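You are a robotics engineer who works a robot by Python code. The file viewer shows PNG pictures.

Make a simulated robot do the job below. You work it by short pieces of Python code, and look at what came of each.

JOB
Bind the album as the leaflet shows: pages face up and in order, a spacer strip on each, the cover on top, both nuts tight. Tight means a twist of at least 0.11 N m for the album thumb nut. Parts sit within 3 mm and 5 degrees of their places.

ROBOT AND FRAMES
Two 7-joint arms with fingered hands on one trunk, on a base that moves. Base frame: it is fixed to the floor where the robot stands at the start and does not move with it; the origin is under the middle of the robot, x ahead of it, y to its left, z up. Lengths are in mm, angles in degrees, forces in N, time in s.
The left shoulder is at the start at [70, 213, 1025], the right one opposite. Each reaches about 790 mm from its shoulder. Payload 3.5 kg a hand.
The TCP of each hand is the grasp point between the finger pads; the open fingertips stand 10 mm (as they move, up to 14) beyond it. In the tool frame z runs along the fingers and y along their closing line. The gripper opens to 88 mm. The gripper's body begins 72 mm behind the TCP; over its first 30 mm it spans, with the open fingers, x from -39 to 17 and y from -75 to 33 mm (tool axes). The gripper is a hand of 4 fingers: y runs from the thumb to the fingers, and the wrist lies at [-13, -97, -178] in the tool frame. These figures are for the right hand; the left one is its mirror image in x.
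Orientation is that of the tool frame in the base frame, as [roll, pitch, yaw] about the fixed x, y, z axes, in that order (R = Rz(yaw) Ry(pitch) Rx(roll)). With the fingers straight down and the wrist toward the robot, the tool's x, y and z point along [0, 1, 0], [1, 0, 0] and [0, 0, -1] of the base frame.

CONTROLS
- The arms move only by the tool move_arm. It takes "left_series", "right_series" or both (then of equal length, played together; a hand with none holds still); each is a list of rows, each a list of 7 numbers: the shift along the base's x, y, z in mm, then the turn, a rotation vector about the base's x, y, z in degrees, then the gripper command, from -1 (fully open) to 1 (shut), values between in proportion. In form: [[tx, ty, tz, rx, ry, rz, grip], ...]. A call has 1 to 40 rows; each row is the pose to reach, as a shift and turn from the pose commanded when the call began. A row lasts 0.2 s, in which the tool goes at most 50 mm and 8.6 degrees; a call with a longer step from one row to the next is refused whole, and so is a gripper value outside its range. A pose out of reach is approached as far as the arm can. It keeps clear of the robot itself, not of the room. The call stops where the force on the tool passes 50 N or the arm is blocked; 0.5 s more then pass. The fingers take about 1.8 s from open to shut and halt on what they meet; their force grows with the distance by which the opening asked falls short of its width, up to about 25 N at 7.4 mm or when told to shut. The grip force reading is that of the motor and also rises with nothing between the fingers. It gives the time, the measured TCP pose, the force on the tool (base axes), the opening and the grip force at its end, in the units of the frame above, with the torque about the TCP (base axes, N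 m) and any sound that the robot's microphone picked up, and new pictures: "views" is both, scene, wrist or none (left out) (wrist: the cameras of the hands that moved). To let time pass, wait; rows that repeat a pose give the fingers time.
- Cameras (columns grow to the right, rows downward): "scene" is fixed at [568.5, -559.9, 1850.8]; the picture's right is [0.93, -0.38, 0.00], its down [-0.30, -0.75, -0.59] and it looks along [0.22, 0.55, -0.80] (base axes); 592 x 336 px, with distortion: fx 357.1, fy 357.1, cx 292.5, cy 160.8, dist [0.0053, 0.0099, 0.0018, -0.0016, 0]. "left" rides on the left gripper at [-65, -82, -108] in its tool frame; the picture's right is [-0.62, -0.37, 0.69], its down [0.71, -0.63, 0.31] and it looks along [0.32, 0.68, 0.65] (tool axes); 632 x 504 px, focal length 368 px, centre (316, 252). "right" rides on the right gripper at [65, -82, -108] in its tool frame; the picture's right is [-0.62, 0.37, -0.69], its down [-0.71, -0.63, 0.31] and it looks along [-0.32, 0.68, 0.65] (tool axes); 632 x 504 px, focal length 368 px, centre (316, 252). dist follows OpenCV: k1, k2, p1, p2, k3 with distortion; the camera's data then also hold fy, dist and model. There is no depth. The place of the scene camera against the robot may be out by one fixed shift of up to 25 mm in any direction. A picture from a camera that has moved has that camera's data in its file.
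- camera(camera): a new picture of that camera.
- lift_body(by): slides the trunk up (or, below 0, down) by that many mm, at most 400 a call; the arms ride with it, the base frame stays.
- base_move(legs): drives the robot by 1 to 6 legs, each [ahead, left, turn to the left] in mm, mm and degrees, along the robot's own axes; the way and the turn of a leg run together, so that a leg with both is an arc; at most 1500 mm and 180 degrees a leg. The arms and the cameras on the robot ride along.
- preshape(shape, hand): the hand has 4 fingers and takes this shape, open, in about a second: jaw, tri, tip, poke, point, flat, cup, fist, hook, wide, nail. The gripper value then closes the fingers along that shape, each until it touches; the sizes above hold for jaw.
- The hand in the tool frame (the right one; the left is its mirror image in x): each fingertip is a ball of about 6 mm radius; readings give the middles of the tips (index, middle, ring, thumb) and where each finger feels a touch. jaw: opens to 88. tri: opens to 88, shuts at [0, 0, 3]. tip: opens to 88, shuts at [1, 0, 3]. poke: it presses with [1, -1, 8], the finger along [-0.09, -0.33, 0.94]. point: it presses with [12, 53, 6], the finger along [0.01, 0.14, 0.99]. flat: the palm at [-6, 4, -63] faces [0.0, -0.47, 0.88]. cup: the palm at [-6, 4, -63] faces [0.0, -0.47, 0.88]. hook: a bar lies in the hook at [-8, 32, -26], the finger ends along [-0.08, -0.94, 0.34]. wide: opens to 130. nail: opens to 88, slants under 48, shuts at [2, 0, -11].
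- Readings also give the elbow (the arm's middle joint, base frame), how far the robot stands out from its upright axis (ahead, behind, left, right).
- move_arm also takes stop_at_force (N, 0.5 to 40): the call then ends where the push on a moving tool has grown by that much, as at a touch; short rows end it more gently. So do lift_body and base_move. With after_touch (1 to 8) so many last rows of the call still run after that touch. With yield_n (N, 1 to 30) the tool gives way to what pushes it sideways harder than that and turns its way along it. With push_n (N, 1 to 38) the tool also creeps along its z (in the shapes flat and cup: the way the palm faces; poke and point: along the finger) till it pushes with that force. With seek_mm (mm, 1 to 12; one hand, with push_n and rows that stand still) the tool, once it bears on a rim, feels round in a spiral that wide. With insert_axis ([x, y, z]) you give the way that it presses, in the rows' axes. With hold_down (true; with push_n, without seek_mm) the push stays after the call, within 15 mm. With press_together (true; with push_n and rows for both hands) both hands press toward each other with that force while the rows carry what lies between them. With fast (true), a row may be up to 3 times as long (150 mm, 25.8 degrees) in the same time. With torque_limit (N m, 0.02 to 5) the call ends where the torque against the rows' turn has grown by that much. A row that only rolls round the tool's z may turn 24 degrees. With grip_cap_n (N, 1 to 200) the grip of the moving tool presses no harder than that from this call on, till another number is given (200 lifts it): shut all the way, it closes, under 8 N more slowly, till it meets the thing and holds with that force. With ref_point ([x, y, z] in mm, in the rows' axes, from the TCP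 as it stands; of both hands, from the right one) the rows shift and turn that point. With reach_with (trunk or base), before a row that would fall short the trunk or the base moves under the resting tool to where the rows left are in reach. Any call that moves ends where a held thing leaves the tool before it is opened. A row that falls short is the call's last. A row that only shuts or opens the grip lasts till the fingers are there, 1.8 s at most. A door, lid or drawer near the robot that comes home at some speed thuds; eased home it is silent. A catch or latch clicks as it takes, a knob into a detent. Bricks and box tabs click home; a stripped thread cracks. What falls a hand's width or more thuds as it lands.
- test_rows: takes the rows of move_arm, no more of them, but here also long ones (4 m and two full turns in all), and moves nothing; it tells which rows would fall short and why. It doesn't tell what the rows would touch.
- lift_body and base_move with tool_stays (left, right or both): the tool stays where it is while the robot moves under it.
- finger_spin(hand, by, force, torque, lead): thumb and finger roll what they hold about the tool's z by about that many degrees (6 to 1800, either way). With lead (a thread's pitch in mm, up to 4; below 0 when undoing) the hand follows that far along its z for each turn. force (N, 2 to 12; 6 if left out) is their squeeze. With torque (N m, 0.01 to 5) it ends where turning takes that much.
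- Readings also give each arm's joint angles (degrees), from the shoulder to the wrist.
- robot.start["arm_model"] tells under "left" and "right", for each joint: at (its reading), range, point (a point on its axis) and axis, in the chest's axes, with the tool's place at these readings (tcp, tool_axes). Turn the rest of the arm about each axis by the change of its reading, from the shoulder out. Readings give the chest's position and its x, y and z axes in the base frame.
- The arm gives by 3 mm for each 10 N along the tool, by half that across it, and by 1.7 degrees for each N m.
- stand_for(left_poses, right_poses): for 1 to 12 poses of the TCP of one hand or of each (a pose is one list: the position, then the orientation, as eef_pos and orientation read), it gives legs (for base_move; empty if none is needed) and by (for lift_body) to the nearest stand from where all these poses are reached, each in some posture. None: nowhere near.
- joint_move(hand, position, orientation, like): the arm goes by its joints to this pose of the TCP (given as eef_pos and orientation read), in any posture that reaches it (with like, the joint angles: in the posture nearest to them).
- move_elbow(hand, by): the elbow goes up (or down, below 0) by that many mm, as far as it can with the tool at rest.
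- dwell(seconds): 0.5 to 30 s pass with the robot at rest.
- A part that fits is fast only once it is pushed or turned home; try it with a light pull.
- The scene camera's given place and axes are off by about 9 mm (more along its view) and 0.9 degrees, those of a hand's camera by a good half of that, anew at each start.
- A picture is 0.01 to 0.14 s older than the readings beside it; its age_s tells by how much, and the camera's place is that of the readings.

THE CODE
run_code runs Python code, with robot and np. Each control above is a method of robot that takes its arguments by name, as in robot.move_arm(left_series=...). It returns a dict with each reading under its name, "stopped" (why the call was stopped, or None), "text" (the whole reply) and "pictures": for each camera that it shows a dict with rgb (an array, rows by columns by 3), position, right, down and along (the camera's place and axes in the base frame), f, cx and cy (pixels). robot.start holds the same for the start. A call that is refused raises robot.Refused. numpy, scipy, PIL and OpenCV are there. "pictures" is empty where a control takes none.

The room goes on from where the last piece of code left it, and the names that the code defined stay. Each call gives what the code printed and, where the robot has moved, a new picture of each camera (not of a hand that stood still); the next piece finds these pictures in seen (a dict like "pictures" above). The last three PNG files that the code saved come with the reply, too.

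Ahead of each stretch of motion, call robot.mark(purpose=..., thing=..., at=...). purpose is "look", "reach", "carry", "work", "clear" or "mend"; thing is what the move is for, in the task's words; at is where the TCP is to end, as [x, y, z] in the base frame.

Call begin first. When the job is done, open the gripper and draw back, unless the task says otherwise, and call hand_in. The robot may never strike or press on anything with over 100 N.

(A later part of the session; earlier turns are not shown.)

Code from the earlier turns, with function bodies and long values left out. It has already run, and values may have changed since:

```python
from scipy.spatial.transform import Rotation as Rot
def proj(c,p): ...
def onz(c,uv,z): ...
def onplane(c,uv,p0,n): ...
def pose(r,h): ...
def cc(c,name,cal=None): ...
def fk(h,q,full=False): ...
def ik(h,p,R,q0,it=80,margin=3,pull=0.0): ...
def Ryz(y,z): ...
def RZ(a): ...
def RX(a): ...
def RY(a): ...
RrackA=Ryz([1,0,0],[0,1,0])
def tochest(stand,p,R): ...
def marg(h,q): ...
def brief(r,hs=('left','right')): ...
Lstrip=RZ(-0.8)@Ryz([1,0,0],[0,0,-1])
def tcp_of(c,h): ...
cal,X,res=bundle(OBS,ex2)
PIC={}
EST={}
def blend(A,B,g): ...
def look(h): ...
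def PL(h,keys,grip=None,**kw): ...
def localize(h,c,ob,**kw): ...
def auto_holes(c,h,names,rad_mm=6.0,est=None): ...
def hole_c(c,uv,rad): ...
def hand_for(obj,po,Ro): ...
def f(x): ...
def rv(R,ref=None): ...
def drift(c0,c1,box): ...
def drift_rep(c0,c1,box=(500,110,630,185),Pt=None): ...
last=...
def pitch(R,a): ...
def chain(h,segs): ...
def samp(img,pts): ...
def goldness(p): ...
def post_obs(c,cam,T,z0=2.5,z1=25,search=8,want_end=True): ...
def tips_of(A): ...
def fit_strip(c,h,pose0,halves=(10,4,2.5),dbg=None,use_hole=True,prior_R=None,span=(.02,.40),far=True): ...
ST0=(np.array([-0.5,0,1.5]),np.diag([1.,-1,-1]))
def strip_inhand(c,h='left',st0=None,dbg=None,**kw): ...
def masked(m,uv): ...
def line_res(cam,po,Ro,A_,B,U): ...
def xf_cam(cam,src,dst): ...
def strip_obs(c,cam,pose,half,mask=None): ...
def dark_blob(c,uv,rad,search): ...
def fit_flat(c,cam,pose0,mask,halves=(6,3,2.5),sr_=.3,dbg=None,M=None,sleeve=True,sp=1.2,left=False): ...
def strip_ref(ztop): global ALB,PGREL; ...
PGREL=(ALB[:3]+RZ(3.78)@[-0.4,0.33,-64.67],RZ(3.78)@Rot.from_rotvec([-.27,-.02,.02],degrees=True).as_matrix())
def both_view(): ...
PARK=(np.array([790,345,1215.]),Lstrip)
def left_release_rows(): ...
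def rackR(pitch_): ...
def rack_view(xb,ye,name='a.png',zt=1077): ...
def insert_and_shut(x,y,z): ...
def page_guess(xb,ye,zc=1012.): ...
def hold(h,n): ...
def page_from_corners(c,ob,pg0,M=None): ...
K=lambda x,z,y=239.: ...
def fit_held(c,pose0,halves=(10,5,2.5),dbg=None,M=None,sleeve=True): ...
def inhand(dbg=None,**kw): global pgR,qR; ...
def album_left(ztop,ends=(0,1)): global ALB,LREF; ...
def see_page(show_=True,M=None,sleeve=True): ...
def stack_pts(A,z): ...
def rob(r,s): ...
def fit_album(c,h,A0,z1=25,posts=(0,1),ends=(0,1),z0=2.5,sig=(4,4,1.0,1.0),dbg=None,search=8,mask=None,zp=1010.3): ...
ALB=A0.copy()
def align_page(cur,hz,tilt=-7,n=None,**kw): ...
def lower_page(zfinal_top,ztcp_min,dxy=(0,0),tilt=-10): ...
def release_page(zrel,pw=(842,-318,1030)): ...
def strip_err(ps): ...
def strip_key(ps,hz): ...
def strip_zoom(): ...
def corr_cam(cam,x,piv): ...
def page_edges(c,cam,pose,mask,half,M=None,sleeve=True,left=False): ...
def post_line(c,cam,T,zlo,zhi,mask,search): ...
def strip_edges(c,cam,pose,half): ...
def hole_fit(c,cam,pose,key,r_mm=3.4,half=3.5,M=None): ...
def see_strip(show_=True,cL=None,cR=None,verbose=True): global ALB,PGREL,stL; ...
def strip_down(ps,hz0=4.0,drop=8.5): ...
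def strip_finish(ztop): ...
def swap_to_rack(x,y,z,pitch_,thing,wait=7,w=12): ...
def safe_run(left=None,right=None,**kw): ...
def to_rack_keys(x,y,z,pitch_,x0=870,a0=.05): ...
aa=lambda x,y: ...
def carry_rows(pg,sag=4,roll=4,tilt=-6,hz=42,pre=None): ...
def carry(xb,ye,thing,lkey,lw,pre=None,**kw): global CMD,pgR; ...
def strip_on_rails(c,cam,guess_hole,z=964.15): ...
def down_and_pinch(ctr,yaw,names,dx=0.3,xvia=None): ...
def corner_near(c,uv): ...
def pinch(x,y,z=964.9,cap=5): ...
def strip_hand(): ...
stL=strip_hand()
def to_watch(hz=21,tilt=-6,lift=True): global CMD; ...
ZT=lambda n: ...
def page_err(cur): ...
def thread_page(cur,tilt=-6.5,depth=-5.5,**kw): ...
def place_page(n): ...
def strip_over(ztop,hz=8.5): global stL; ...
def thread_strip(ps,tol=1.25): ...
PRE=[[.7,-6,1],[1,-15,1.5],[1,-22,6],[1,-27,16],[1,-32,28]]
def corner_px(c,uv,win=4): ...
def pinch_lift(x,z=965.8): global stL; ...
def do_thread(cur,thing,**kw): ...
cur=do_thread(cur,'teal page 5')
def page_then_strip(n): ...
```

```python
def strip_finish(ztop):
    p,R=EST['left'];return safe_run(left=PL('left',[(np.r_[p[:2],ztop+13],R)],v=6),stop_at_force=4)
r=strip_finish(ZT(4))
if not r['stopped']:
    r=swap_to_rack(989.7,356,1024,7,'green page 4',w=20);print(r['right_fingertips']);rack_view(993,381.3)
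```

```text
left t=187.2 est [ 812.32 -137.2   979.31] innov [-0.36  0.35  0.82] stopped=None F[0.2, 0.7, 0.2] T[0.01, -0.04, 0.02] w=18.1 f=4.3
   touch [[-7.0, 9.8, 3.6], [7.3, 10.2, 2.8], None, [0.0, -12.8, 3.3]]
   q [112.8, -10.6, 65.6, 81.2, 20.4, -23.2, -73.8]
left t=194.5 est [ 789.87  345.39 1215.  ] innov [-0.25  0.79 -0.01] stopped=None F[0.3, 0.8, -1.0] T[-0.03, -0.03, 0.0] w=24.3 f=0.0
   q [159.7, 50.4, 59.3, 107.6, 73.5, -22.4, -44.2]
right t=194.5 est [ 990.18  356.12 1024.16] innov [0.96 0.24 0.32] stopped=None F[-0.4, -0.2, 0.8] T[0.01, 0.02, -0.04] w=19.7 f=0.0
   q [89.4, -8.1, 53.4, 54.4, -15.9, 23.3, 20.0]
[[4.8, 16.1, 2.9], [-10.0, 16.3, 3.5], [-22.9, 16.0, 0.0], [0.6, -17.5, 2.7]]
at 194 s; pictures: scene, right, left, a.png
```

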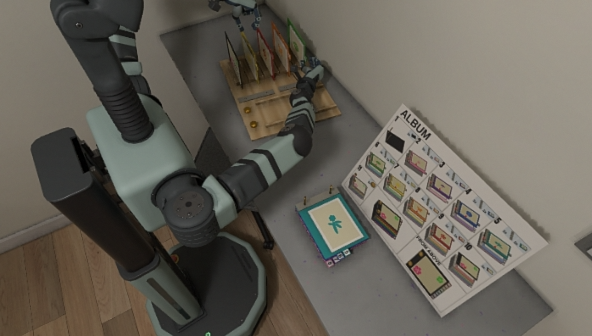

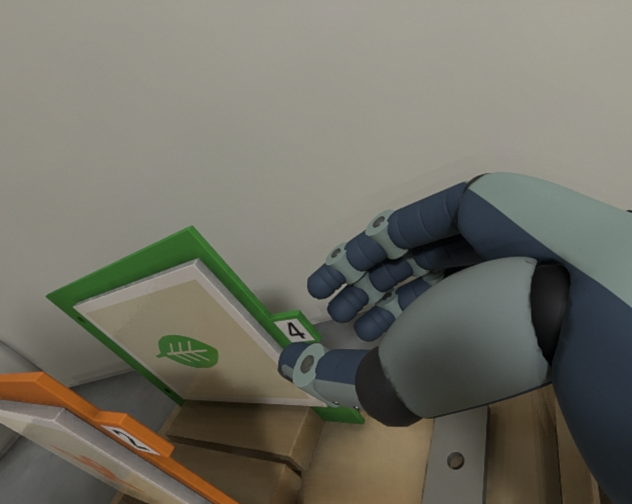

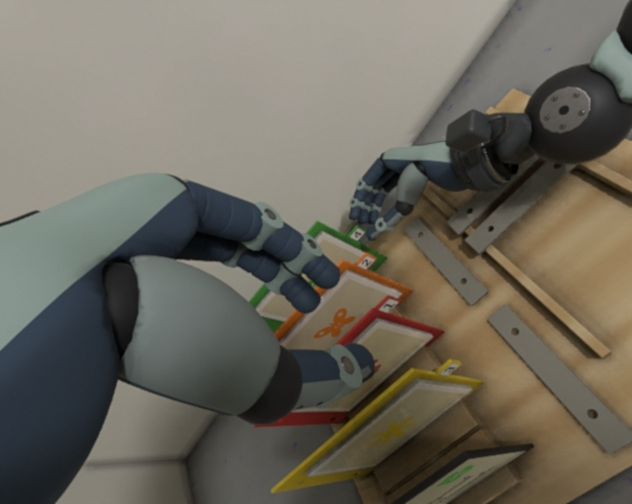

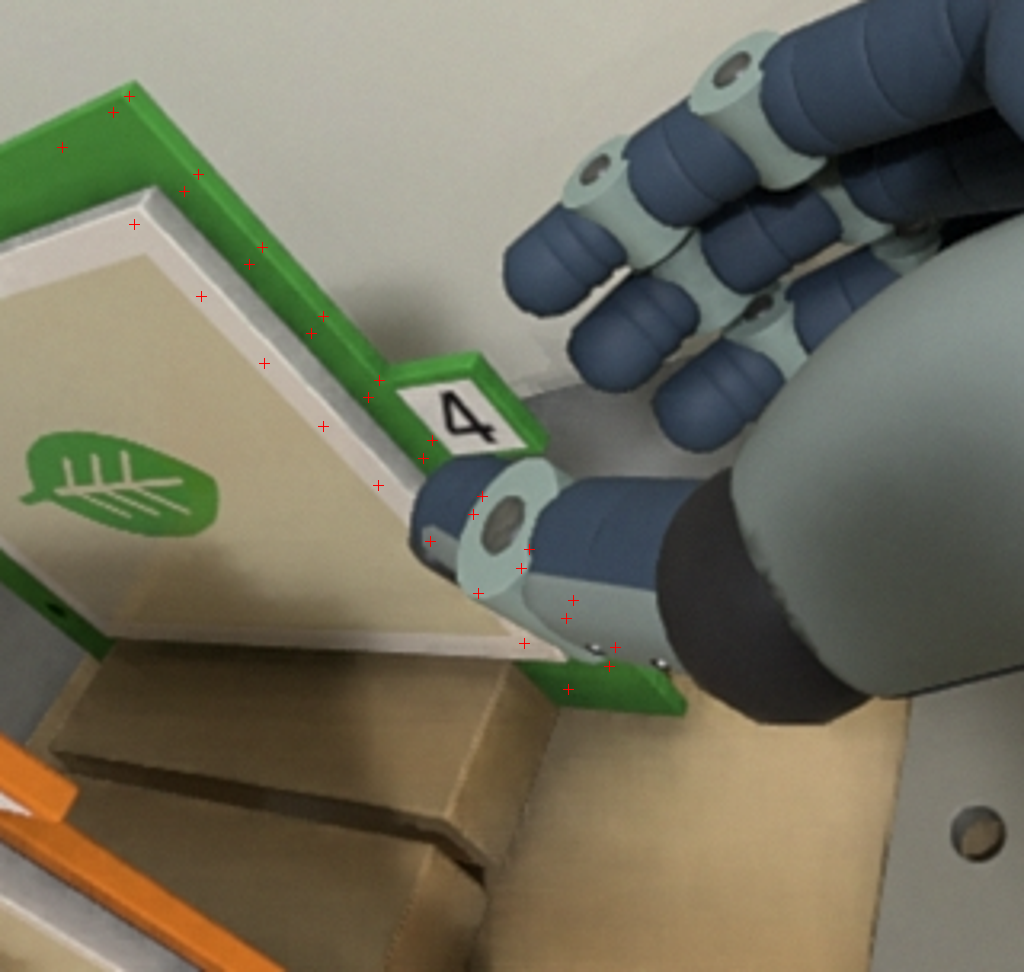

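```python
c=PIC['right'];c2=localize('right',c,auto_holes(c,'right',['f2b'],rad_mm=6)+[(X['orange_tr'],(42,372),3)])
b=onplane(c2,aa(385,362),[0,381.3,0],[0,1,0]);f_=onplane(c2,aa(350,432),[0,387.3,0],[0,1,0]);print('back',b,'sleeve front',f_,'corner',onplane(c2,aa(135,80),[0,381.3,0],[0,1,0]))
xb=b[0];r=insert_and_shut((b[0]+f_[0])/2+0.6,381.3+12.5,1024)
```

```text
pnp [-0.64 -0.65 -0.29 -0.01 -0.    0.  ] res 0.3 -> [ 990.59  355.35 1024.  ]
back [ 995.35  381.3  1028.98] sleeve front [ 988.16  387.3  1024.39] corner [ 994.87  381.3  1077.42]
right t=196.5 est [ 992.18  393.92 1023.9 ] innov [-0.69  0.49 -0.42] stopped=None F[-0.5, -0.1, -0.2] T[0.01, -0.02, 0.0] w=19.7 f=0.0
   q [84.8, -17.5, 54.2, 37.2, -12.6, 16.7, 22.0]
right t=198.1 est [ 992.28  393.89 1023.89] innov [ 0.95 -0.32 -0.06] stopped=None F[2.2, 1.7, -0.3] T[-0.03, -0.12, 0.02] w=1.1 f=24.9
   touch [[5.3, 1.8, 2.9], [-7.0, 1.5, 2.7], [-23.8, 2.6, 1.3], [0.5, -4.6, 2.1]]
[[5.3, 5.1, 3.2], [-6.8, 5.8, 3.0], [-24.2, 4.9, 0.8], [0.3, -7.7, 1.6]]
at 198 s; pictures: scene, right
```

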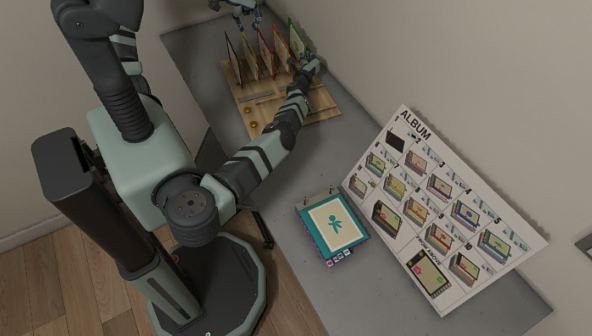

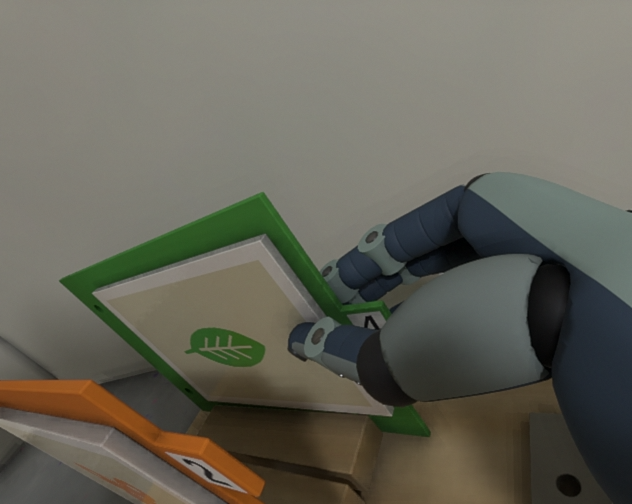

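```python
r=carry(xb,381.3,'green page 4',[K(947.5,984,236.2)],26,sag=2,roll=5)
print(*inhand(halves=(22,10,4,2.5)))
c=look('left');ob=auto_holes(c,'left',['h4b','h5b','h4','f2b'])+[(X['t2'],proj(cc(c,'left'),X['t2']),50)];c9=localize('left',c,ob);print([np.round(o[1]-proj(c9,o[0]),1) for o in ob],r['left_fingertips'])
```

```text
left t=204.2 est [947.98 236.5  984.95] innov [0.97 0.6  1.91] stopped=None F[-0.1, -0.6, 0.3] T[0.01, 0.0, 0.0] w=25.6 f=0.0
   q [119.6, 25.1, 54.2, 94.1, 45.0, 6.3, -32.1]
right t=204.2 est [ 835.34 -281.71 1066.83] innov [-0.5  -0.92 -0.9 ] stopped=None F[0.2, 0.5, 0.4] T[-0.01, -0.02, 0.01] w=0.0 f=25.4
   touch [[5.7, 2.9, 2.1], [-10.3, 1.4, 3.5], [-23.0, -1.0, 0.3], [0.5, -5.1, 1.9]]
   q [159.6, 70.2, 12.6, 84.1, 75.7, -67.6, 2.9]
[ -7.41  -3.65 136.26] [-2.96  6.21  2.79] (0.44, 9, 37)
pnp [ 1.24  0.64 -0.16 -0.13  0.1   0.26] res 1.3 -> [949.78 236.71 986.18]
[array([0.4, 0.3]), array([-0.2,  0.1]), array([ 0.1, -0.3]), array([-0.4, -0.3]), array([-2.9,  0.6])] [[-7.4, 19.1, 3.0], [6.9, 19.1, 3.4], [20.9, -6.0, -45.8], [-0.1, -20.0, 2.9]]
at 204 s; pictures: scene, right, left
```

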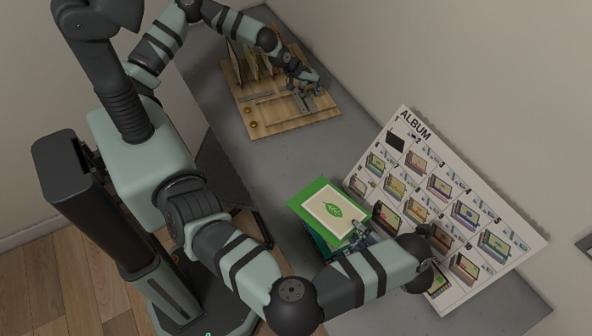

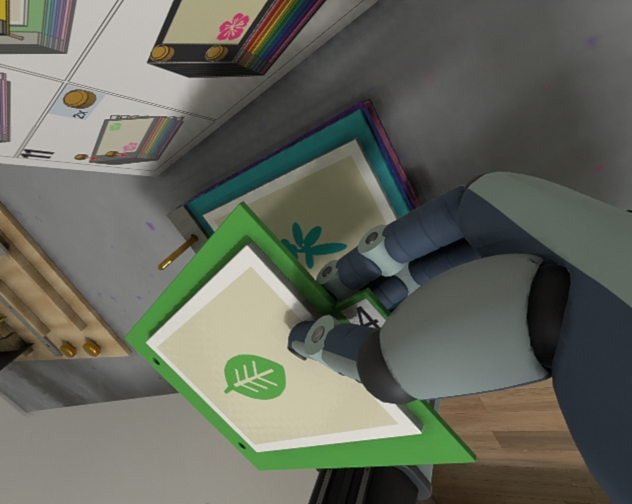

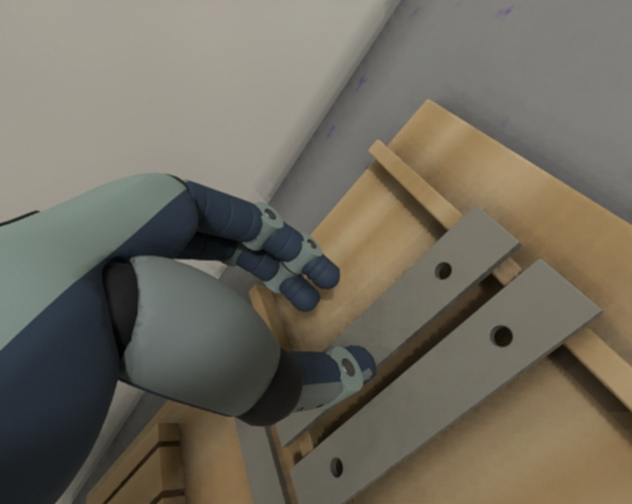

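```python
c=look('right')
pgR=page_from_corners(c,{'TL':(125.5,338),'TR':(242,203),'BL':(259,470),'BR':(476,462),'sTL':(146,342),'sBR':(422,433),'sTR':(248,245),'sBL':(255,451)},(np.array([-20,5,148.]),RX(90)@RZ(5)@RY(5)))
print(*inhand())
for hz,t in ((21,-6),(-5,-6.5),(-30,-9)):
    k=hand_for(pgR,ALB[:3]+[0,0,hz],RZ(ALB[3])@RX(t));print(k[0],robot.test_rows(right_series=PL('right',[k],n=8))['text'].split('\n')[0])
print(last['right_touch'],last['right_fingertips'])
```

```text
corner res 1.7
[-36.47  -4.66 144.02] [0.27 8.43 9.11] (0.28, 0, 107)
[ 837.34 -282.65 1046.03] right hand would fall short: row 5, 6, 7, 8 (row 5: joint 1, 5 at its end (1 is at the shoulder); short by 5.0 mm and 4.0 degrees; another posture of the arm reaches the last pose; with reach_with the robot looks for a place from which the rows are in reach)
[ 837.33 -282.51 1021.31] right hand would fall short: row 5, 6, 7, 8 (row 5: joint 1, 5 at its end (1 is at the shoulder); short by 8.0 mm and 3.0 degrees; another posture of the arm reaches the last pose; with reach_with the robot looks for a place from which the rows are in reach)
[ 837.25 -281.66 1002.71] right hand would fall short: row 5, 6, 7, 8 (row 5: joint 1, 5 at its end (1 is at the shoulder); short by 10.0 mm and 3.0 degrees; another posture of the arm reaches the last pose; with reach_with the robot looks for a place from which the rows are in reach)
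[[5.7, 2.9, 2.1], [-10.3, 1.4, 3.5], [-23.0, -1.0, 0.3], [0.5, -5.1, 1.9]] [[4.7, 6.2, 3.5], [-10.1, 4.1, 4.4], [-22.9, 1.8, -0.1], [0.3, -7.7, 1.6]]
at 204 s; pictures: scene
```

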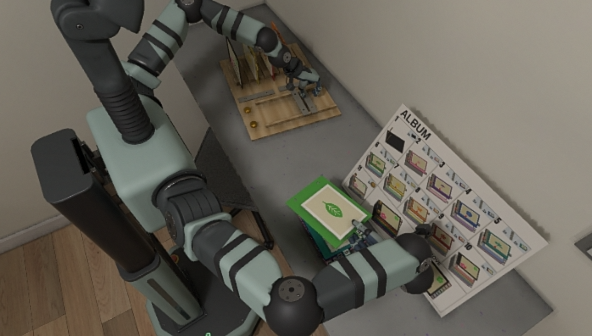

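```python
kk=[hand_for(pgR,ALB[:3]+[0,0,hz],RZ(ALB[3])@RX(t)) for hz,t in ((21,-6),(-5,-6.5),(-30,-9))]
qR_=last['right_joint angles'];qL_=last['left_joint angles']
def pik(h,stand,keys,q0):
    q=np.array(q0,float);o=[]
    for p,R in keys:
        pc,Rc_=tochest(stand,p,R);T,Rt=fk(h,q);rv_=Rot.from_matrix(Rc_@Rt.T).as_rotvec()
        for s in (.25,.5,.75,1): q,e=ik(h,T+(pc-T)*s,Rot.from_rotvec(rv_*s).as_matrix()@Rt,q,it=30,pull=2.0,margin=1)
        o.append((round(e),round(marg(h,q))))
    return o
KL2=[([950,236,965],Lstrip),([812,-137,1020],RZ(4.6)@Ryz([0,-1,0],[0,0,-1])),([812,-137,990],RZ(4.6)@Ryz([0,-1,0],[0,0,-1])),([737,206,960],Lstrip),([852,-134,1012],RZ(4.6)@Ryz([0,-1,0],[0,0,-1]))]
KR2=[([931,394,1020],rackR(8)),([752,398,1020],rackR(8))]
for dx,dy,dh,dz in [(0,0,0,0),(-30,0,0,0),(-45,0,0,0),(-60,0,0,0),(0,0,0,60),(-40,0,0,40),(-40,-20,0,0),(-40,0,-3,0)]:
    stand=(388+dx,14+dy+dx*.19,10.9+dh,150+dz)
    print((dx,dy,dh,dz),pik('right',stand,kk,qR_),pik('left',stand,KL2,qL_),pik('right',stand,KR2,[90,-10,58,69,-12,38,14]))
```

```text
(0, 0, 0, 0) [(16, 1), (0, 9), (0, 14)] [(0, 42), (0, 11), (0, 10), (9, 1), (0, 8)] [(0, 12), (0, 10)]
(-30, 0, 0, 0) [(0, 8), (0, 13), (0, 15)] [(0, 43), (0, 9), (0, 9), (0, 5), (0, 4)] [(0, 8), (0, 11)]
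(-45, 0, 0, 0) [(0, 13), (0, 15), (0, 17)] [(0, 41), (0, 8), (0, 7), (0, 9), (0, 2)] [(0, 5), (0, 11)]
(-60, 0, 0, 0) [(0, 18), (0, 19), (0, 20)] [(0, 39), (0, 6), (0, 6), (0, 12), (3, 1)] [(2, 1), (0, 13)]
(0, 0, 0, 60) [(0, 14), (0, 23), (0, 27)] [(0, 46), (0, 10), (0, 9), (0, 2), (0, 7)] [(0, 8), (0, 8)]
(-40, 0, 0, 40) [(0, 19), (0, 23), (0, 26)] [(0, 42), (0, 8), (0, 7), (0, 9), (0, 3)] [(0, 1), (0, 10)]
(-40, -20, 0, 0) [(0, 15), (0, 18), (0, 20)] [(0, 44), (0, 12), (0, 11), (0, 8), (0, 7)] [(3, 1), (0, 9)]
(-40, 0, -3, 0) [(0, 21), (0, 21), (0, 22)] [(0, 44), (0, 13), (0, 12), (0, 5), (0, 8)] [(2, 1), (0, 9)]
at 204 s; pictures: none, as the robot has not moved
```

```python
robot.mark(purpose='mend',thing='green page 4',at=[835,-282,1067])
r=robot.lift_body(by=60,tool_stays='both');last=r;brief(r)
for h in ('left','right'): EST[h]=blend(tcp_of(look(h),h),pose(r,h),.3)
print(*inhand())
for hz,t in ((21,-6),(-5,-6.5),(-30,-9)):
    k=hand_for(pgR,ALB[:3]+[0,0,hz],RZ(ALB[3])@RX(t));print(k[0],robot.test_rows(right_series=PL('right',[k],n=8))['text'].split('\n')[0])
c=look('left');ob=auto_holes(c,'left',['h4b','h5b','h4','f2b']);c9=localize('left',c,ob);print([np.round(o[1]-proj(c9,o[0]),1) for o in ob])
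```

```text
t 205.8 stopped None
left [948.3, 237.1, 983.7] [179.9, 0.1, 89.4] F [0.9, -0.9, -0.7] T [0.01, -0.01, -0.01] w 25.6 0.0 q [112.4, 24.6, 52.3, 93.3, 40.1, 12.4, -33.6]
right [835.0, -282.9, 1066.3] [-94.5, -4.5, 12.4] F [-0.6, -0.6, -0.2] T [-0.03, -0.03, -0.01] w 0.0 24.3 q [152.2, 74.6, 13.3, 85.4, 66.7, -62.9, 5.5]
[-36.51  -0.57 143.91] [-0.9   5.41  8.91] (0.28, 0, 107)
[ 837.63 -282.46 1045.78] every row is in reach
[ 837.62 -282.32 1021.06] every row is in reach
[ 837.55 -281.48 1002.46] every row is in reach
pnp [ 0.89  0.06  0.8  -0.13  0.13  0.33] res 1.6 -> [949.81 236.2  985.39]
[array([0.2, 0.3]), array([-0.2,  0.2]), array([ 0.3, -0.2]), array([-0.6, -0.5])]
at 206 s; pictures: scene
```

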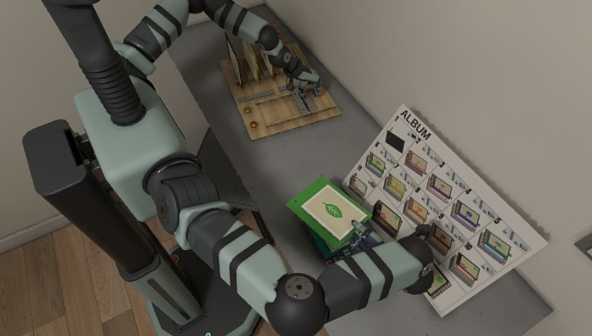

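```python
robot.mark(purpose='reach',thing='spacer strip',at=[951,236.2,965.8])
rows=chain('left',[([K(948,973.5,236.2)],None,dict(n=2,ease=False)),([K(948.5,969.3,236.2)],None,dict(n=1)),([K(951.7,965.8,236.2)],None,dict(n=2,ease=False))])
r=safe_run(left=rows,stop_at_force=4)
c=PIC['left'];c0=cc(c,'left')
hs={k:hole_c(c,proj(c0,X[k]),8.5*367/((X[k]-c0['position'])@c0['along'])) for k in ('h4b','h4','h5b')}
W_={k:onz(c0,uv,964.15) for k,uv in hs.items()};sp=np.linalg.norm(W_['h4']-W_['h4b']);hc=c0['position'][2]-964.15
print({k:W_[k]-X[k] for k in W_},'spacing',sp,'tcp z by spacing',tcp_of(c,'left')[0][2]+hc*(80/sp-1),'by reading',tcp_of(c,'left')[0][2])
```

```text
left t=207.1 est [951.68 236.25 965.75] innov [-0.2   0.53 -0.45] stopped=None F[0.4, -0.1, 0.2] T[-0.02, 0.01, 0.03] w=25.9 f=0.0
   q [110.2, 23.7, 51.1, 91.9, 37.9, 13.8, -34.8]
{'h4b': array([-3.42, -0.67, -0.  ]), 'h4': array([-3.54, -2.35,  0.04]), 'h5b': array([ 2.96, -0.77,  0.  ])} spacing 78.27772823399924 tcp z by spacing 967.0823119422987 by reading 964.8505901523445
at 207 s; pictures: scene, left
```

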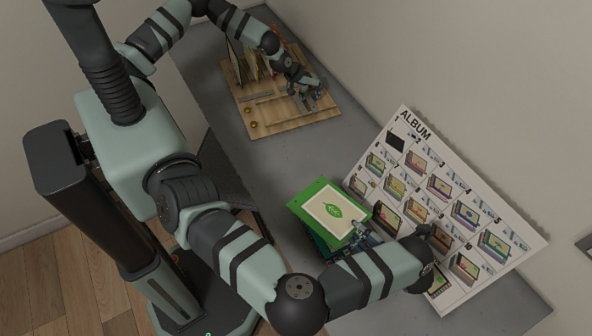

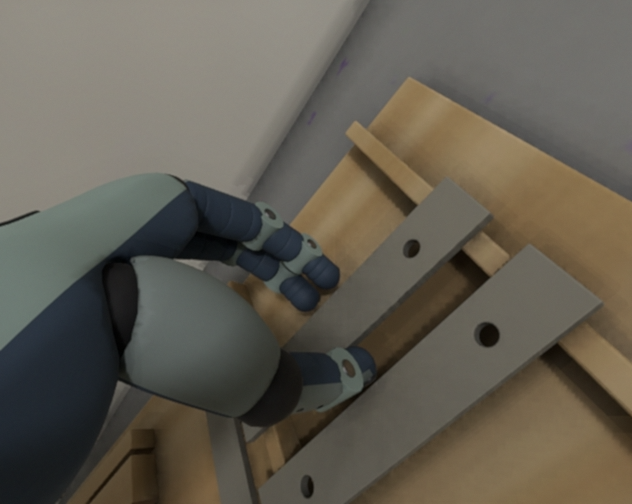

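```python
EST['left']=(np.r_[EST['left'][0][:2],966.8],EST['left'][1]);X['h4b']=W_['h4b']+[1,.5,0];X['h4']=W_['h4']+[1,2,0]
if pinch_lift(950.3):
    print(*inhand());r=to_watch(lift=False)
    album_left(ZT(4)+4);inhand(halves=(16,8,3));cur=see_page()
```

```text
left t=208.2 est [950.18 236.28 965.63] innov [-1.23  0.29 -1.67] stopped=None F[-0.1, 0.0, 0.8] T[0.0, -0.02, -0.02] w=20.0 f=4.8
   touch [[-8.6, 12.3, 3.5], [7.1, 11.2, 2.9], None, [0.3, -10.8, 3.0]]
[[-7.8, 16.0, 2.9], [7.0, 16.0, 3.5], [20.8, -5.9, -47.9], [-0.6, -15.0, 1.9]]
Traceback (most recent call last):
  File "code116", line 3, in <module>
    if pinch_lift(950.3):
       ~~~~~~~~~~^^^^^^^
  File "code106", line 6, in pinch_lift
    if not 15<r['left_gripper_width']<20: raise RuntimeError('odd grip')
                                          ^^^^^^^^^^^^^^^^^^^^^^^^^^^^^^
RuntimeError: odd grip
at 208 s; pictures: scene, left
```

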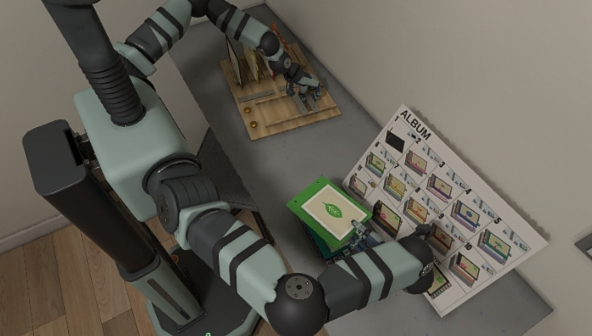

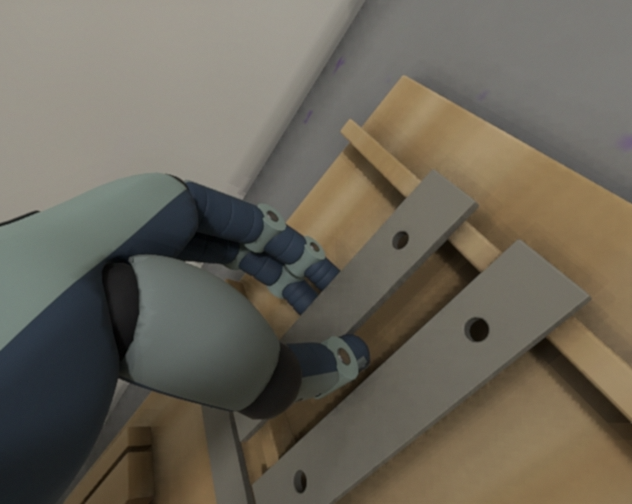

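```python
robot.mark(purpose="carry", thing="spacer strip", at=[950,236,976])
r=safe_run(left=[[0,0,4,0,0,0,1],[0,0,10,0,0,0,1]])
stL=strip_hand()
print(stL)
import inspect
```

```text
left t=209.1 est [950.11 236.29 975.57] innov [-0.66  0.13 -0.59] stopped=None F[0.3, 0.7, -0.1] T[0.01, -0.01, 0.03] w=19.4 f=5.3
   touch [[-7.9, 10.7, 2.5], [6.8, 10.7, 2.6], None, [0.5, -10.4, 2.4]]
   q [111.5, 24.0, 51.3, 92.8, 38.8, 13.2, -34.2]
strip in hand [-0.02  0.28  0.69] [1.65 0.42 0.22] 0.15 34 [401.15 240.43]
(array([-0.02,  0.28,  0.69]), array([[ 1.  , -0.  ,  0.01],
       [-0.  , -1.  ,  0.03],
       [ 0.01, -0.03, -1.  ]]))
at 209 s; pictures: scene, left
```

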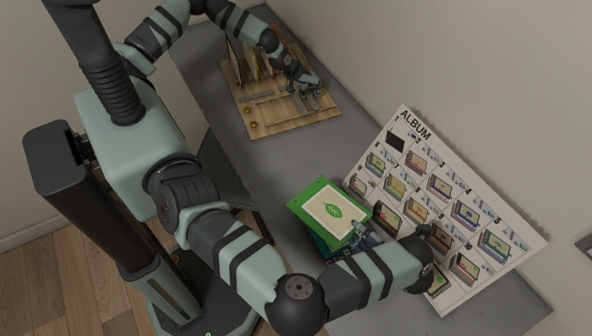

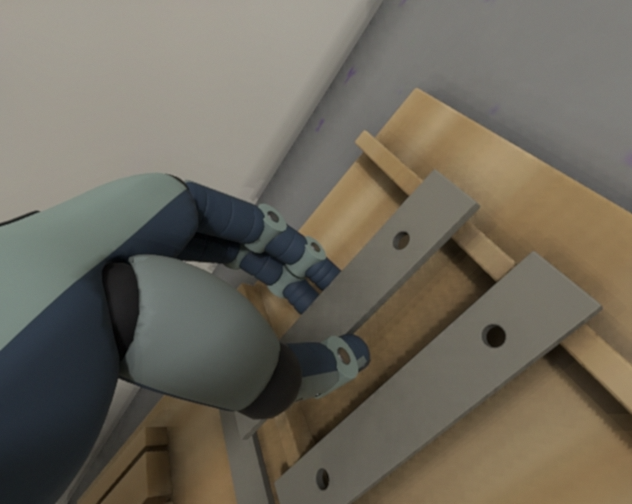

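```python
print(*inhand()); r=to_watch(lift=False); album_left(ZT(4)+4); print(*inhand(halves=(16,8,3))); cur=see_page()
```

```text
[-36.18   0.4  143.93] [-0.99  3.72  8.71] (0.29, 0, 106)
left t=212.9 est [ 823.93  -37.   1027.82] innov [-0.14  1.99 -0.37] stopped=None F[0.0, 0.9, 0.5] T[0.01, -0.01, 0.01] w=18.3 f=5.8
   touch [[-6.9, 10.6, 3.6], [6.3, 10.8, 3.3], None, [-0.1, -11.4, 3.5]]
   q [117.3, 1.6, 66.3, 105.3, 36.8, 7.9, -40.1]
right t=212.9 est [ 837.58 -282.34 1045.58] innov [-0.67  0.09 -0.75] stopped=None F[0.4, -0.2, -0.1] T[-0.07, -0.01, 0.01] w=0.0 f=25.0
   touch [[4.3, 2.8, 2.6], [-10.1, 1.3, 3.9], [-22.8, 0.5, -1.6], [-0.6, -4.6, 2.3]]
   q [158.8, 99.4, 31.1, 92.9, 83.4, -37.2, 16.6]
album(L) [ 810.36 -136.06 1011.18    4.67] (0.18, 0, 48)
[-38.98   1.62 143.87] [-1.59  4.7   9.58] (0.46, 0, 106)
in hand [-38.98   1.63 143.88] [-1.59  4.7   9.58] (0.44, 0, 106) | rot R [-6.75  1.35  0.96] L [-6.28  1.49  1.42] (np.float64(0.51), 1, 32) L-R [-1.34 -0.78  1.44] drift [-0. -0.]
   H-tip [-3.35 -2.01 19.5 ] [-3.4  -0.14 17.31]
at 213 s; pictures: scene, right, left, a.png
```

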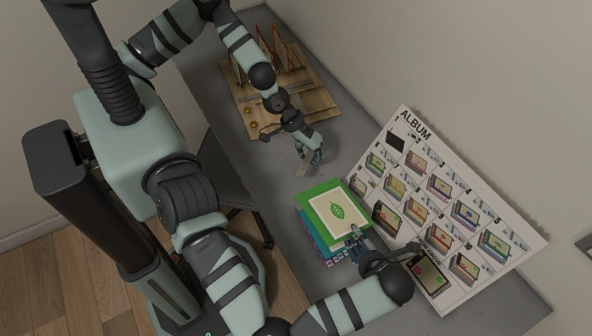

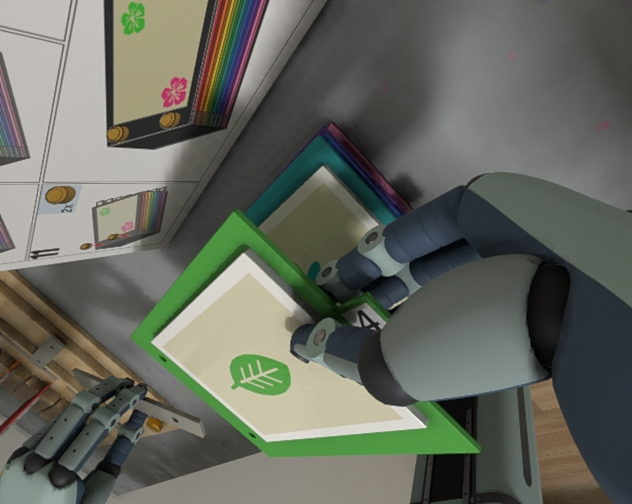

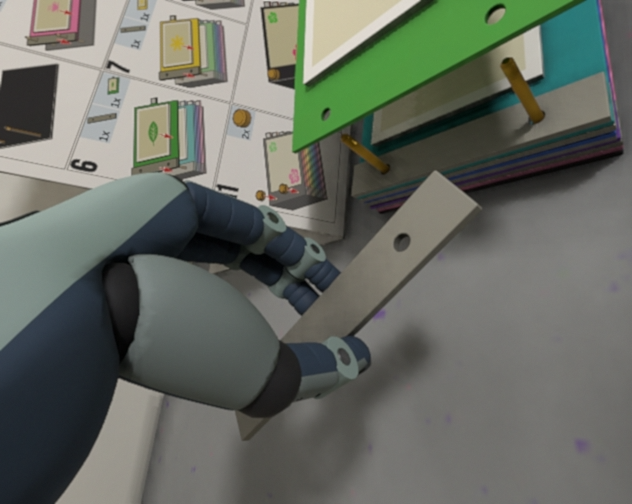

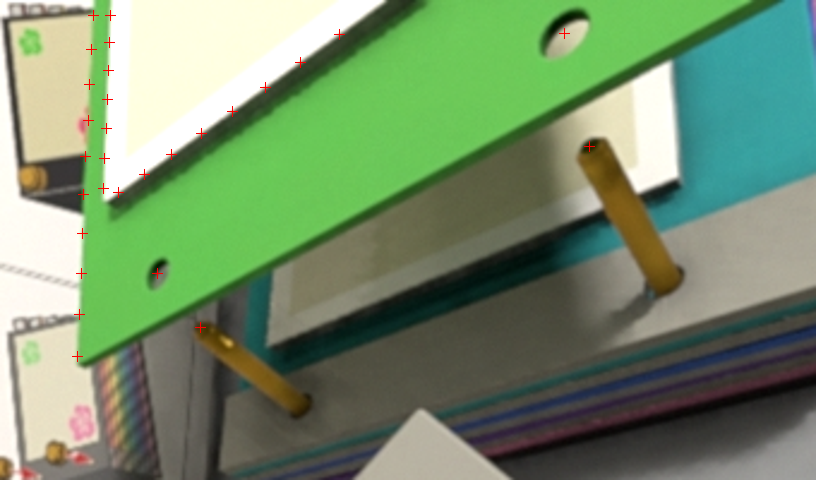

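```python
cur=do_thread(cur,'green page 4')
```

```text
right t=213.9 est [ 837.37 -281.6  1033.69] innov [-1.42 -0.01 -0.01] stopped=None F[0.1, -1.1, -0.8] T[-0.06, 0.0, -0.02] w=0.0 f=25.1
   touch [[5.6, 2.9, 3.1], [-10.2, 1.2, 4.1], [-22.4, 0.1, -1.3], [-1.4, -3.8, 2.4]]
   q [154.2, 102.1, 34.8, 94.7, 81.0, -35.1, 16.9]
in hand [-39.24   1.71 143.92] [-1.6   4.77  9.69] (0.45, 0, 106) | rot R [-6.68  0.03 -0.24] L [-6.6  -0.   -0.14] (np.float64(0.27), 3, 36) L-R [-0.75 -0.59  1.44] drift [ 0.02 -0.21]
   H-tip [-0.5   0.05  6.89] [-0.5  -0.14  6.9 ]
right t=215.1 est [ 838.1  -281.5  1020.98] innov [-2.15 -0.35  0.2 ] stopped=None F[1.0, 0.3, -0.9] T[-0.01, -0.01, 0.0] w=0.0 f=25.0
   touch [[5.5, 2.6, 3.4], [-9.6, 1.4, 4.6], [-22.6, 1.0, 0.3], [-1.0, -5.9, 1.8]]
   q [142.3, 99.7, 40.3, 95.6, 73.6, -37.6, 18.3]
[-38.38   2.31 144.16] [-1.72  3.94  9.38] (0.36, 0, 106)
at 215 s; pictures: scene, right, a.png
```

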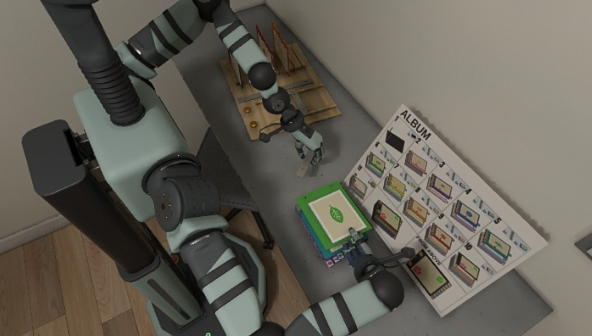

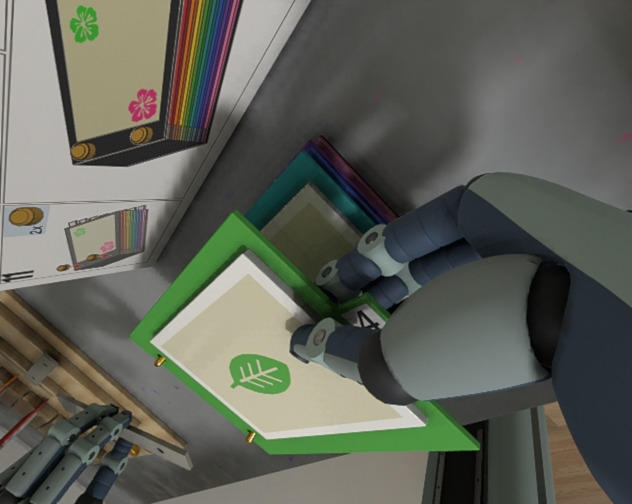

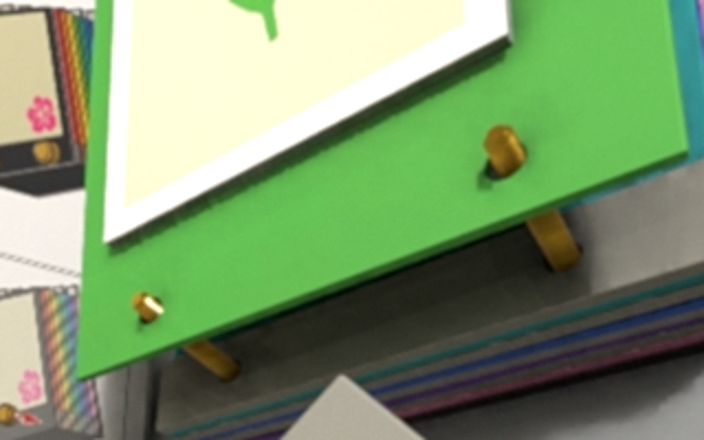

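```python
ps,r=page_then_strip(5)
```

```text
right t=216.6 est [ 838.84 -280.28 1001.19] innov [-1.22  0.82  0.91] stopped=None F[-0.2, 0.3, -0.1] T[-0.04, -0.03, 0.0] w=0.0 f=24.5
   touch [[4.5, 2.4, 2.6], [-10.7, 0.3, 4.3], [-22.6, 1.1, 0.2], [-1.3, -5.2, 2.0]]
   q [141.2, 97.8, 36.5, 95.7, 69.4, -36.3, 18.9]
right t=219.7 est [ 842.29 -317.97 1029.96] innov [ 1.16  0.14 -0.57] stopped=None F[0.0, -0.8, -0.1] T[-0.01, 0.0, 0.03] w=11.6 f=0.0
   q [131.5, 81.5, 33.6, 75.6, 74.4, -60.0, 2.7]
album [ 811.76 -136.55 1009.49    4.95] (0.1, 1, 37) page [  0.65   0.16 -36.84] [-0.16 -0.01 -0.03] (0.27, 0, 64)
strip in hand [0.42 0.38 1.2 ] [0.55 1.83 0.51] 0.16 38 [398.86 240.18]
album(L) [ 810.34 -135.88 1011.25    4.71] (0.17, 0, 47)
left t=221.9 est [ 809.73 -135.04 1022.41] innov [-0.26  1.01 -0.04] stopped=None F[0.5, 0.2, -0.4] T[-0.01, -0.02, 0.02] w=19.2 f=5.0
   touch [[-7.2, 9.9, 2.8], [7.1, 10.7, 2.9], None, [0.0, -11.3, 2.1]]
   q [113.8, -12.6, 63.9, 83.1, 21.4, -19.3, -74.0]
Lcorr [ 0.25 -0.07 -0.72  0.11 -0.13  0.38] album moved [ 0.    0.05 -0.01] | in hand [0.53 0.65 4.04] [2.   0.9  0.95]
   res {'pgL': (18, 0.36), 'pgR': (45, 0.24), 'st': (39, 0.14), 'pL0': (5, 0.19), 'pR0': (17, 0.05), 'pR1': (18, 0.06), 'hL': [0.2, 0.2], 'hRH1': [-0.2, -0.0], 'hRH2': [0.1, -0.0]}
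   H-tip [-1.25  0.71  7.89] [-1.27  1.68  9.04] roll 2.1
left t=222.8 est [ 811.07 -136.02 1019.1 ] innov [-0.59 -1.23 -0.11] stopped=None F[0.6, 1.3, 0.8] T[-0.03, 0.0, -0.03] w=20.6 f=4.7
   touch [[-8.1, 11.3, 2.8], [7.3, 11.2, 3.1], None, [0.1, -11.4, 1.4]]
   q [113.2, -13.6, 63.5, 81.3, 21.3, -20.7, -74.3]
Lcorr [-0.44 -0.38  0.06  0.09 -0.11  0.37] album moved [ 0.05 -0.05 -0.01] | in hand [0.57 0.66 3.92] [ 1.83 -0.58  1.99]
   res {'pgL': (18, 0.35), 'pgR': (42, 0.28), 'st': (39, 0.15), 'pL0': (6, 0.19), 'pR0': (15, 0.05), 'pR1': (18, 0.05), 'hL': [0.4, 0.3], 'hRH1': [-0.2, -0.0], 'hRH2': [0.1, -0.0]}
   H-tip [-0.91 -2.41  3.82] [-0.96 -0.8   6.3 ] roll 2.4
left t=223.7 est [ 811.32 -135.88 1019.13] innov [0.57 0.76 1.16] stopped=None F[-0.2, -0.3, 1.3] T[-0.01, -0.02, -0.02] w=20.7 f=5.0
   touch [[-7.5, 11.1, 2.9], [7.6, 10.6, 3.7], None, [0.1, -10.7, 2.4]]
   q [112.4, -13.6, 63.0, 78.9, 20.7, -24.6, -75.5]
Lcorr [ 0.62 -0.29 -1.49  0.05 -0.1   0.41] album moved [-0.11 -0.01 -0.01] | in hand [0.55 0.57 3.72] [ 1.85 -1.36  2.64]
   res {'pgL': (17, 0.45), 'pgR': (45, 0.32), 'st': (39, 0.16), 'pL0': (4, 0.27), 'pR0': (18, 0.08), 'pR1': (18, 0.05), 'hL': [0.4, 0.4], 'hRH1': [-0.1, -0.0], 'hRH2': [0.0, -0.0]}
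   H-tip [ 1.34 -0.2   5.35] [1.34 0.22 6.35] roll 2.2
left t=225.0 est [ 811.08 -136.06 1008.74] innov [-1.44 -0.33  0.19] stopped=None F[0.4, -0.7, 1.0] T[0.01, -0.04, 0.0] w=21.1 f=5.1
   touch [[-7.6, 11.1, 3.1], [7.1, 10.7, 2.7], None, [-0.6, -10.4, 2.0]]
   q [111.0, -14.0, 62.2, 78.4, 19.9, -24.7, -76.1]
at 225 s; pictures: scene, right, left, a.png
```

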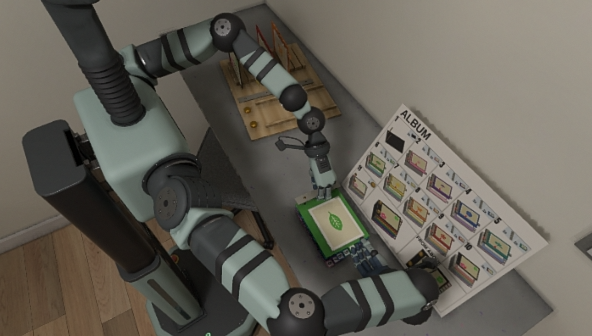

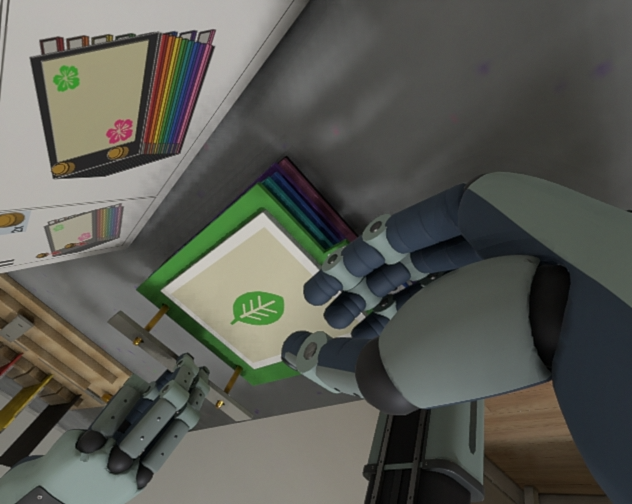

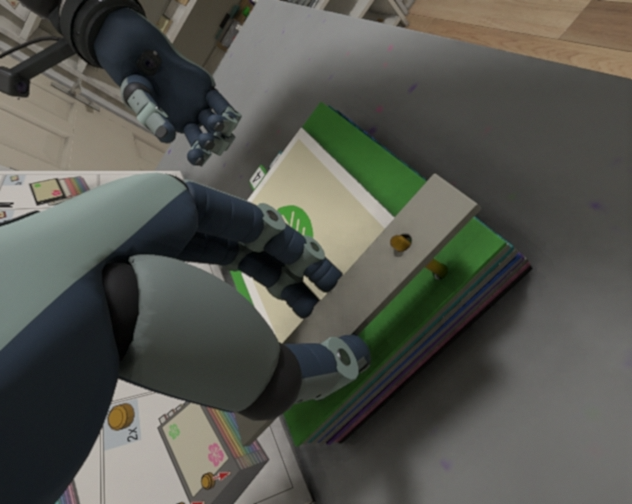

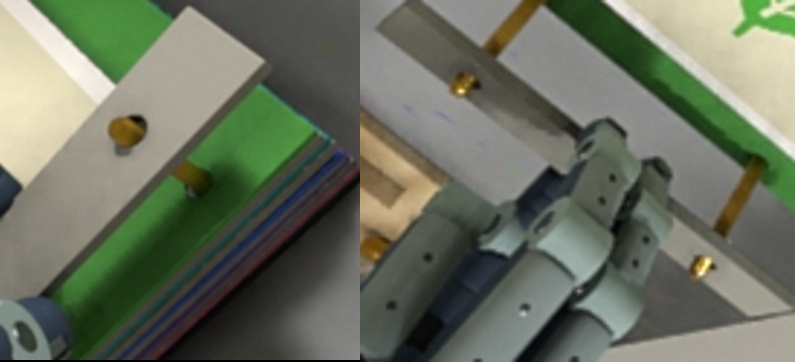

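```python
r=strip_finish(ZT(5))
assert not r['stopped']
r=swap_to_rack(810.3,360,1021,7.5,'yellow page 3',w=16)
rack_view(813.3,384.3)
print(PRE,PARK,RrackA)
```

```text
left t=226.6 est [ 810.79 -136.28  986.04] innov [-1.15 -0.89 -0.24] stopped=None F[-0.4, 0.6, 0.5] T[-0.02, -0.04, 0.02] w=18.8 f=5.0
   touch [[-8.2, 11.2, 3.1], [7.1, 10.9, 2.5], None, [1.4, -11.4, 2.9]]
   q [106.9, -14.6, 61.5, 77.1, 20.7, -22.6, -79.0]
left t=233.7 est [ 789.42  344.28 1215.74] innov [-1.16 -1.45  1.48] stopped=None F[0.7, 0.8, 0.2] T[0.0, 0.01, -0.01] w=23.9 f=0.0
   q [155.8, 55.5, 57.5, 117.7, 69.1, -14.1, -39.0]
right t=233.7 est [ 809.23  359.96 1020.7 ] innov [-2.13 -0.07 -0.6 ] stopped=None F[-0.6, 0.1, 0.7] T[0.01, -0.02, -0.03] w=14.6 f=0.1
   q [74.2, -5.2, 60.0, 85.3, -36.3, 50.1, -18.3]
[[0.7, -6, 1], [1, -15, 1.5], [1, -22, 6], [1, -27, 16], [1, -32, 28]] (array([ 790.,  345., 1215.]), array([[ 0.01,  1.  ,  0.  ],
       [ 1.  , -0.01,  0.  ],
       [ 0.  ,  0.  , -1.  ]])) [[0. 1. 0.]
 [0. 0. 1.]
 [1. 0. 0.]]
at 234 s; pictures: scene, right, left, a.png
```

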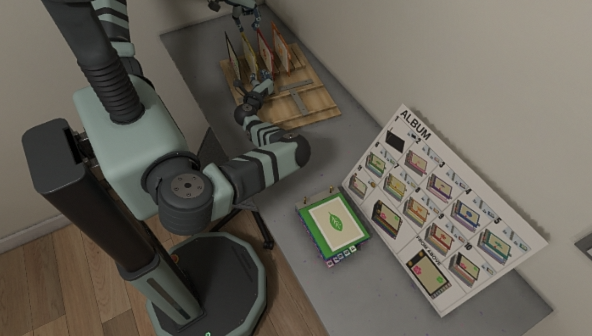

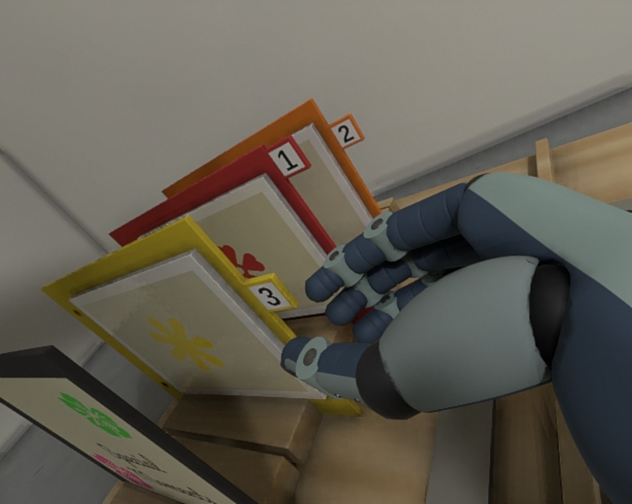

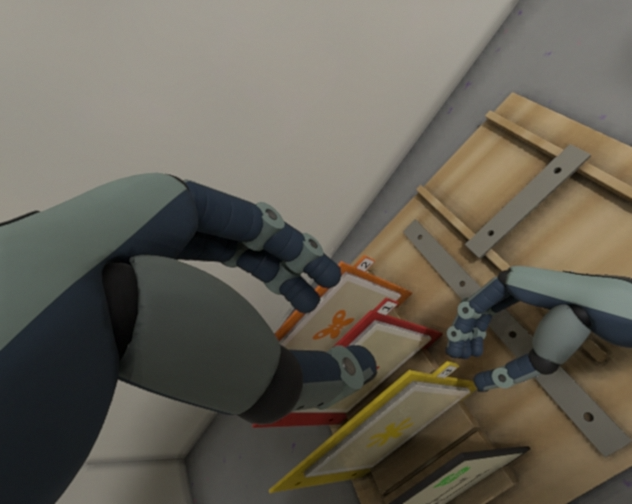

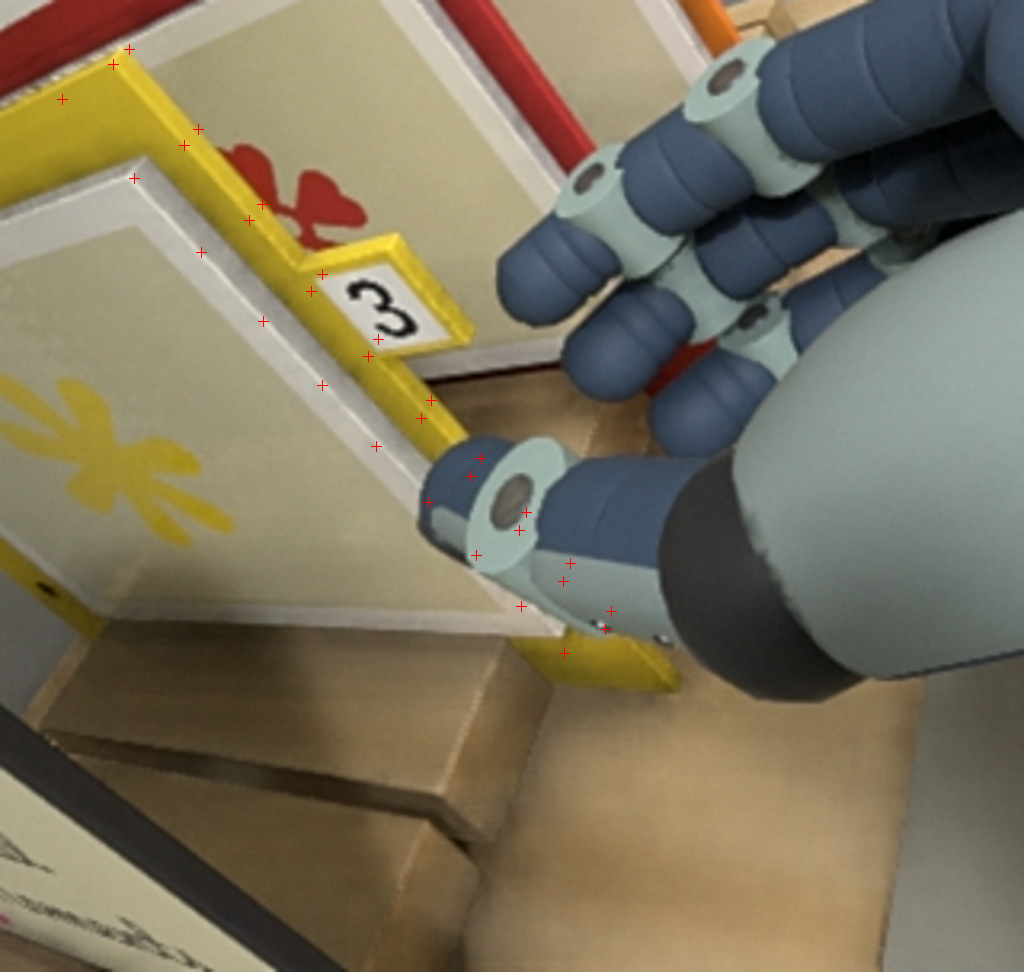

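```python
Rr6=PIC['right'];Lr6=look('left')
p,R=tcp_of(Rr6,'right');print(p,EST['right'][0]);EST['right']=(p,EST['right'][1])
r=insert_and_shut(810.7,396,1021)
```

```text
[ 808.33  360.11 1020.57] [ 809.23  359.96 1020.7 ]
right t=235.8 est [ 811.04  396.08 1021.22] innov [1.38 0.33 0.89] stopped=None F[-0.8, 0.6, 0.7] T[0.01, -0.02, 0.03] w=14.6 f=0.1
   q [72.4, -10.8, 63.5, 75.9, -29.9, 47.2, -14.8]
right t=237.5 est [ 811.18  396.11 1021.26] innov [1.37 0.24 0.37] stopped=None F[1.7, -0.8, -0.6] T[-0.04, -0.15, 0.02] w=0.0 f=25.1
   touch [[5.3, 2.5, 3.1], [-9.1, 2.2, 3.9], [-24.2, 3.6, 1.1], [0.2, -3.6, 1.8]]
[[5.4, 6.0, 3.3], [-8.7, 6.1, 3.5], [-23.5, 6.1, 1.0], [0.2, -7.4, 2.1]]
at 237 s; pictures: scene, right
```

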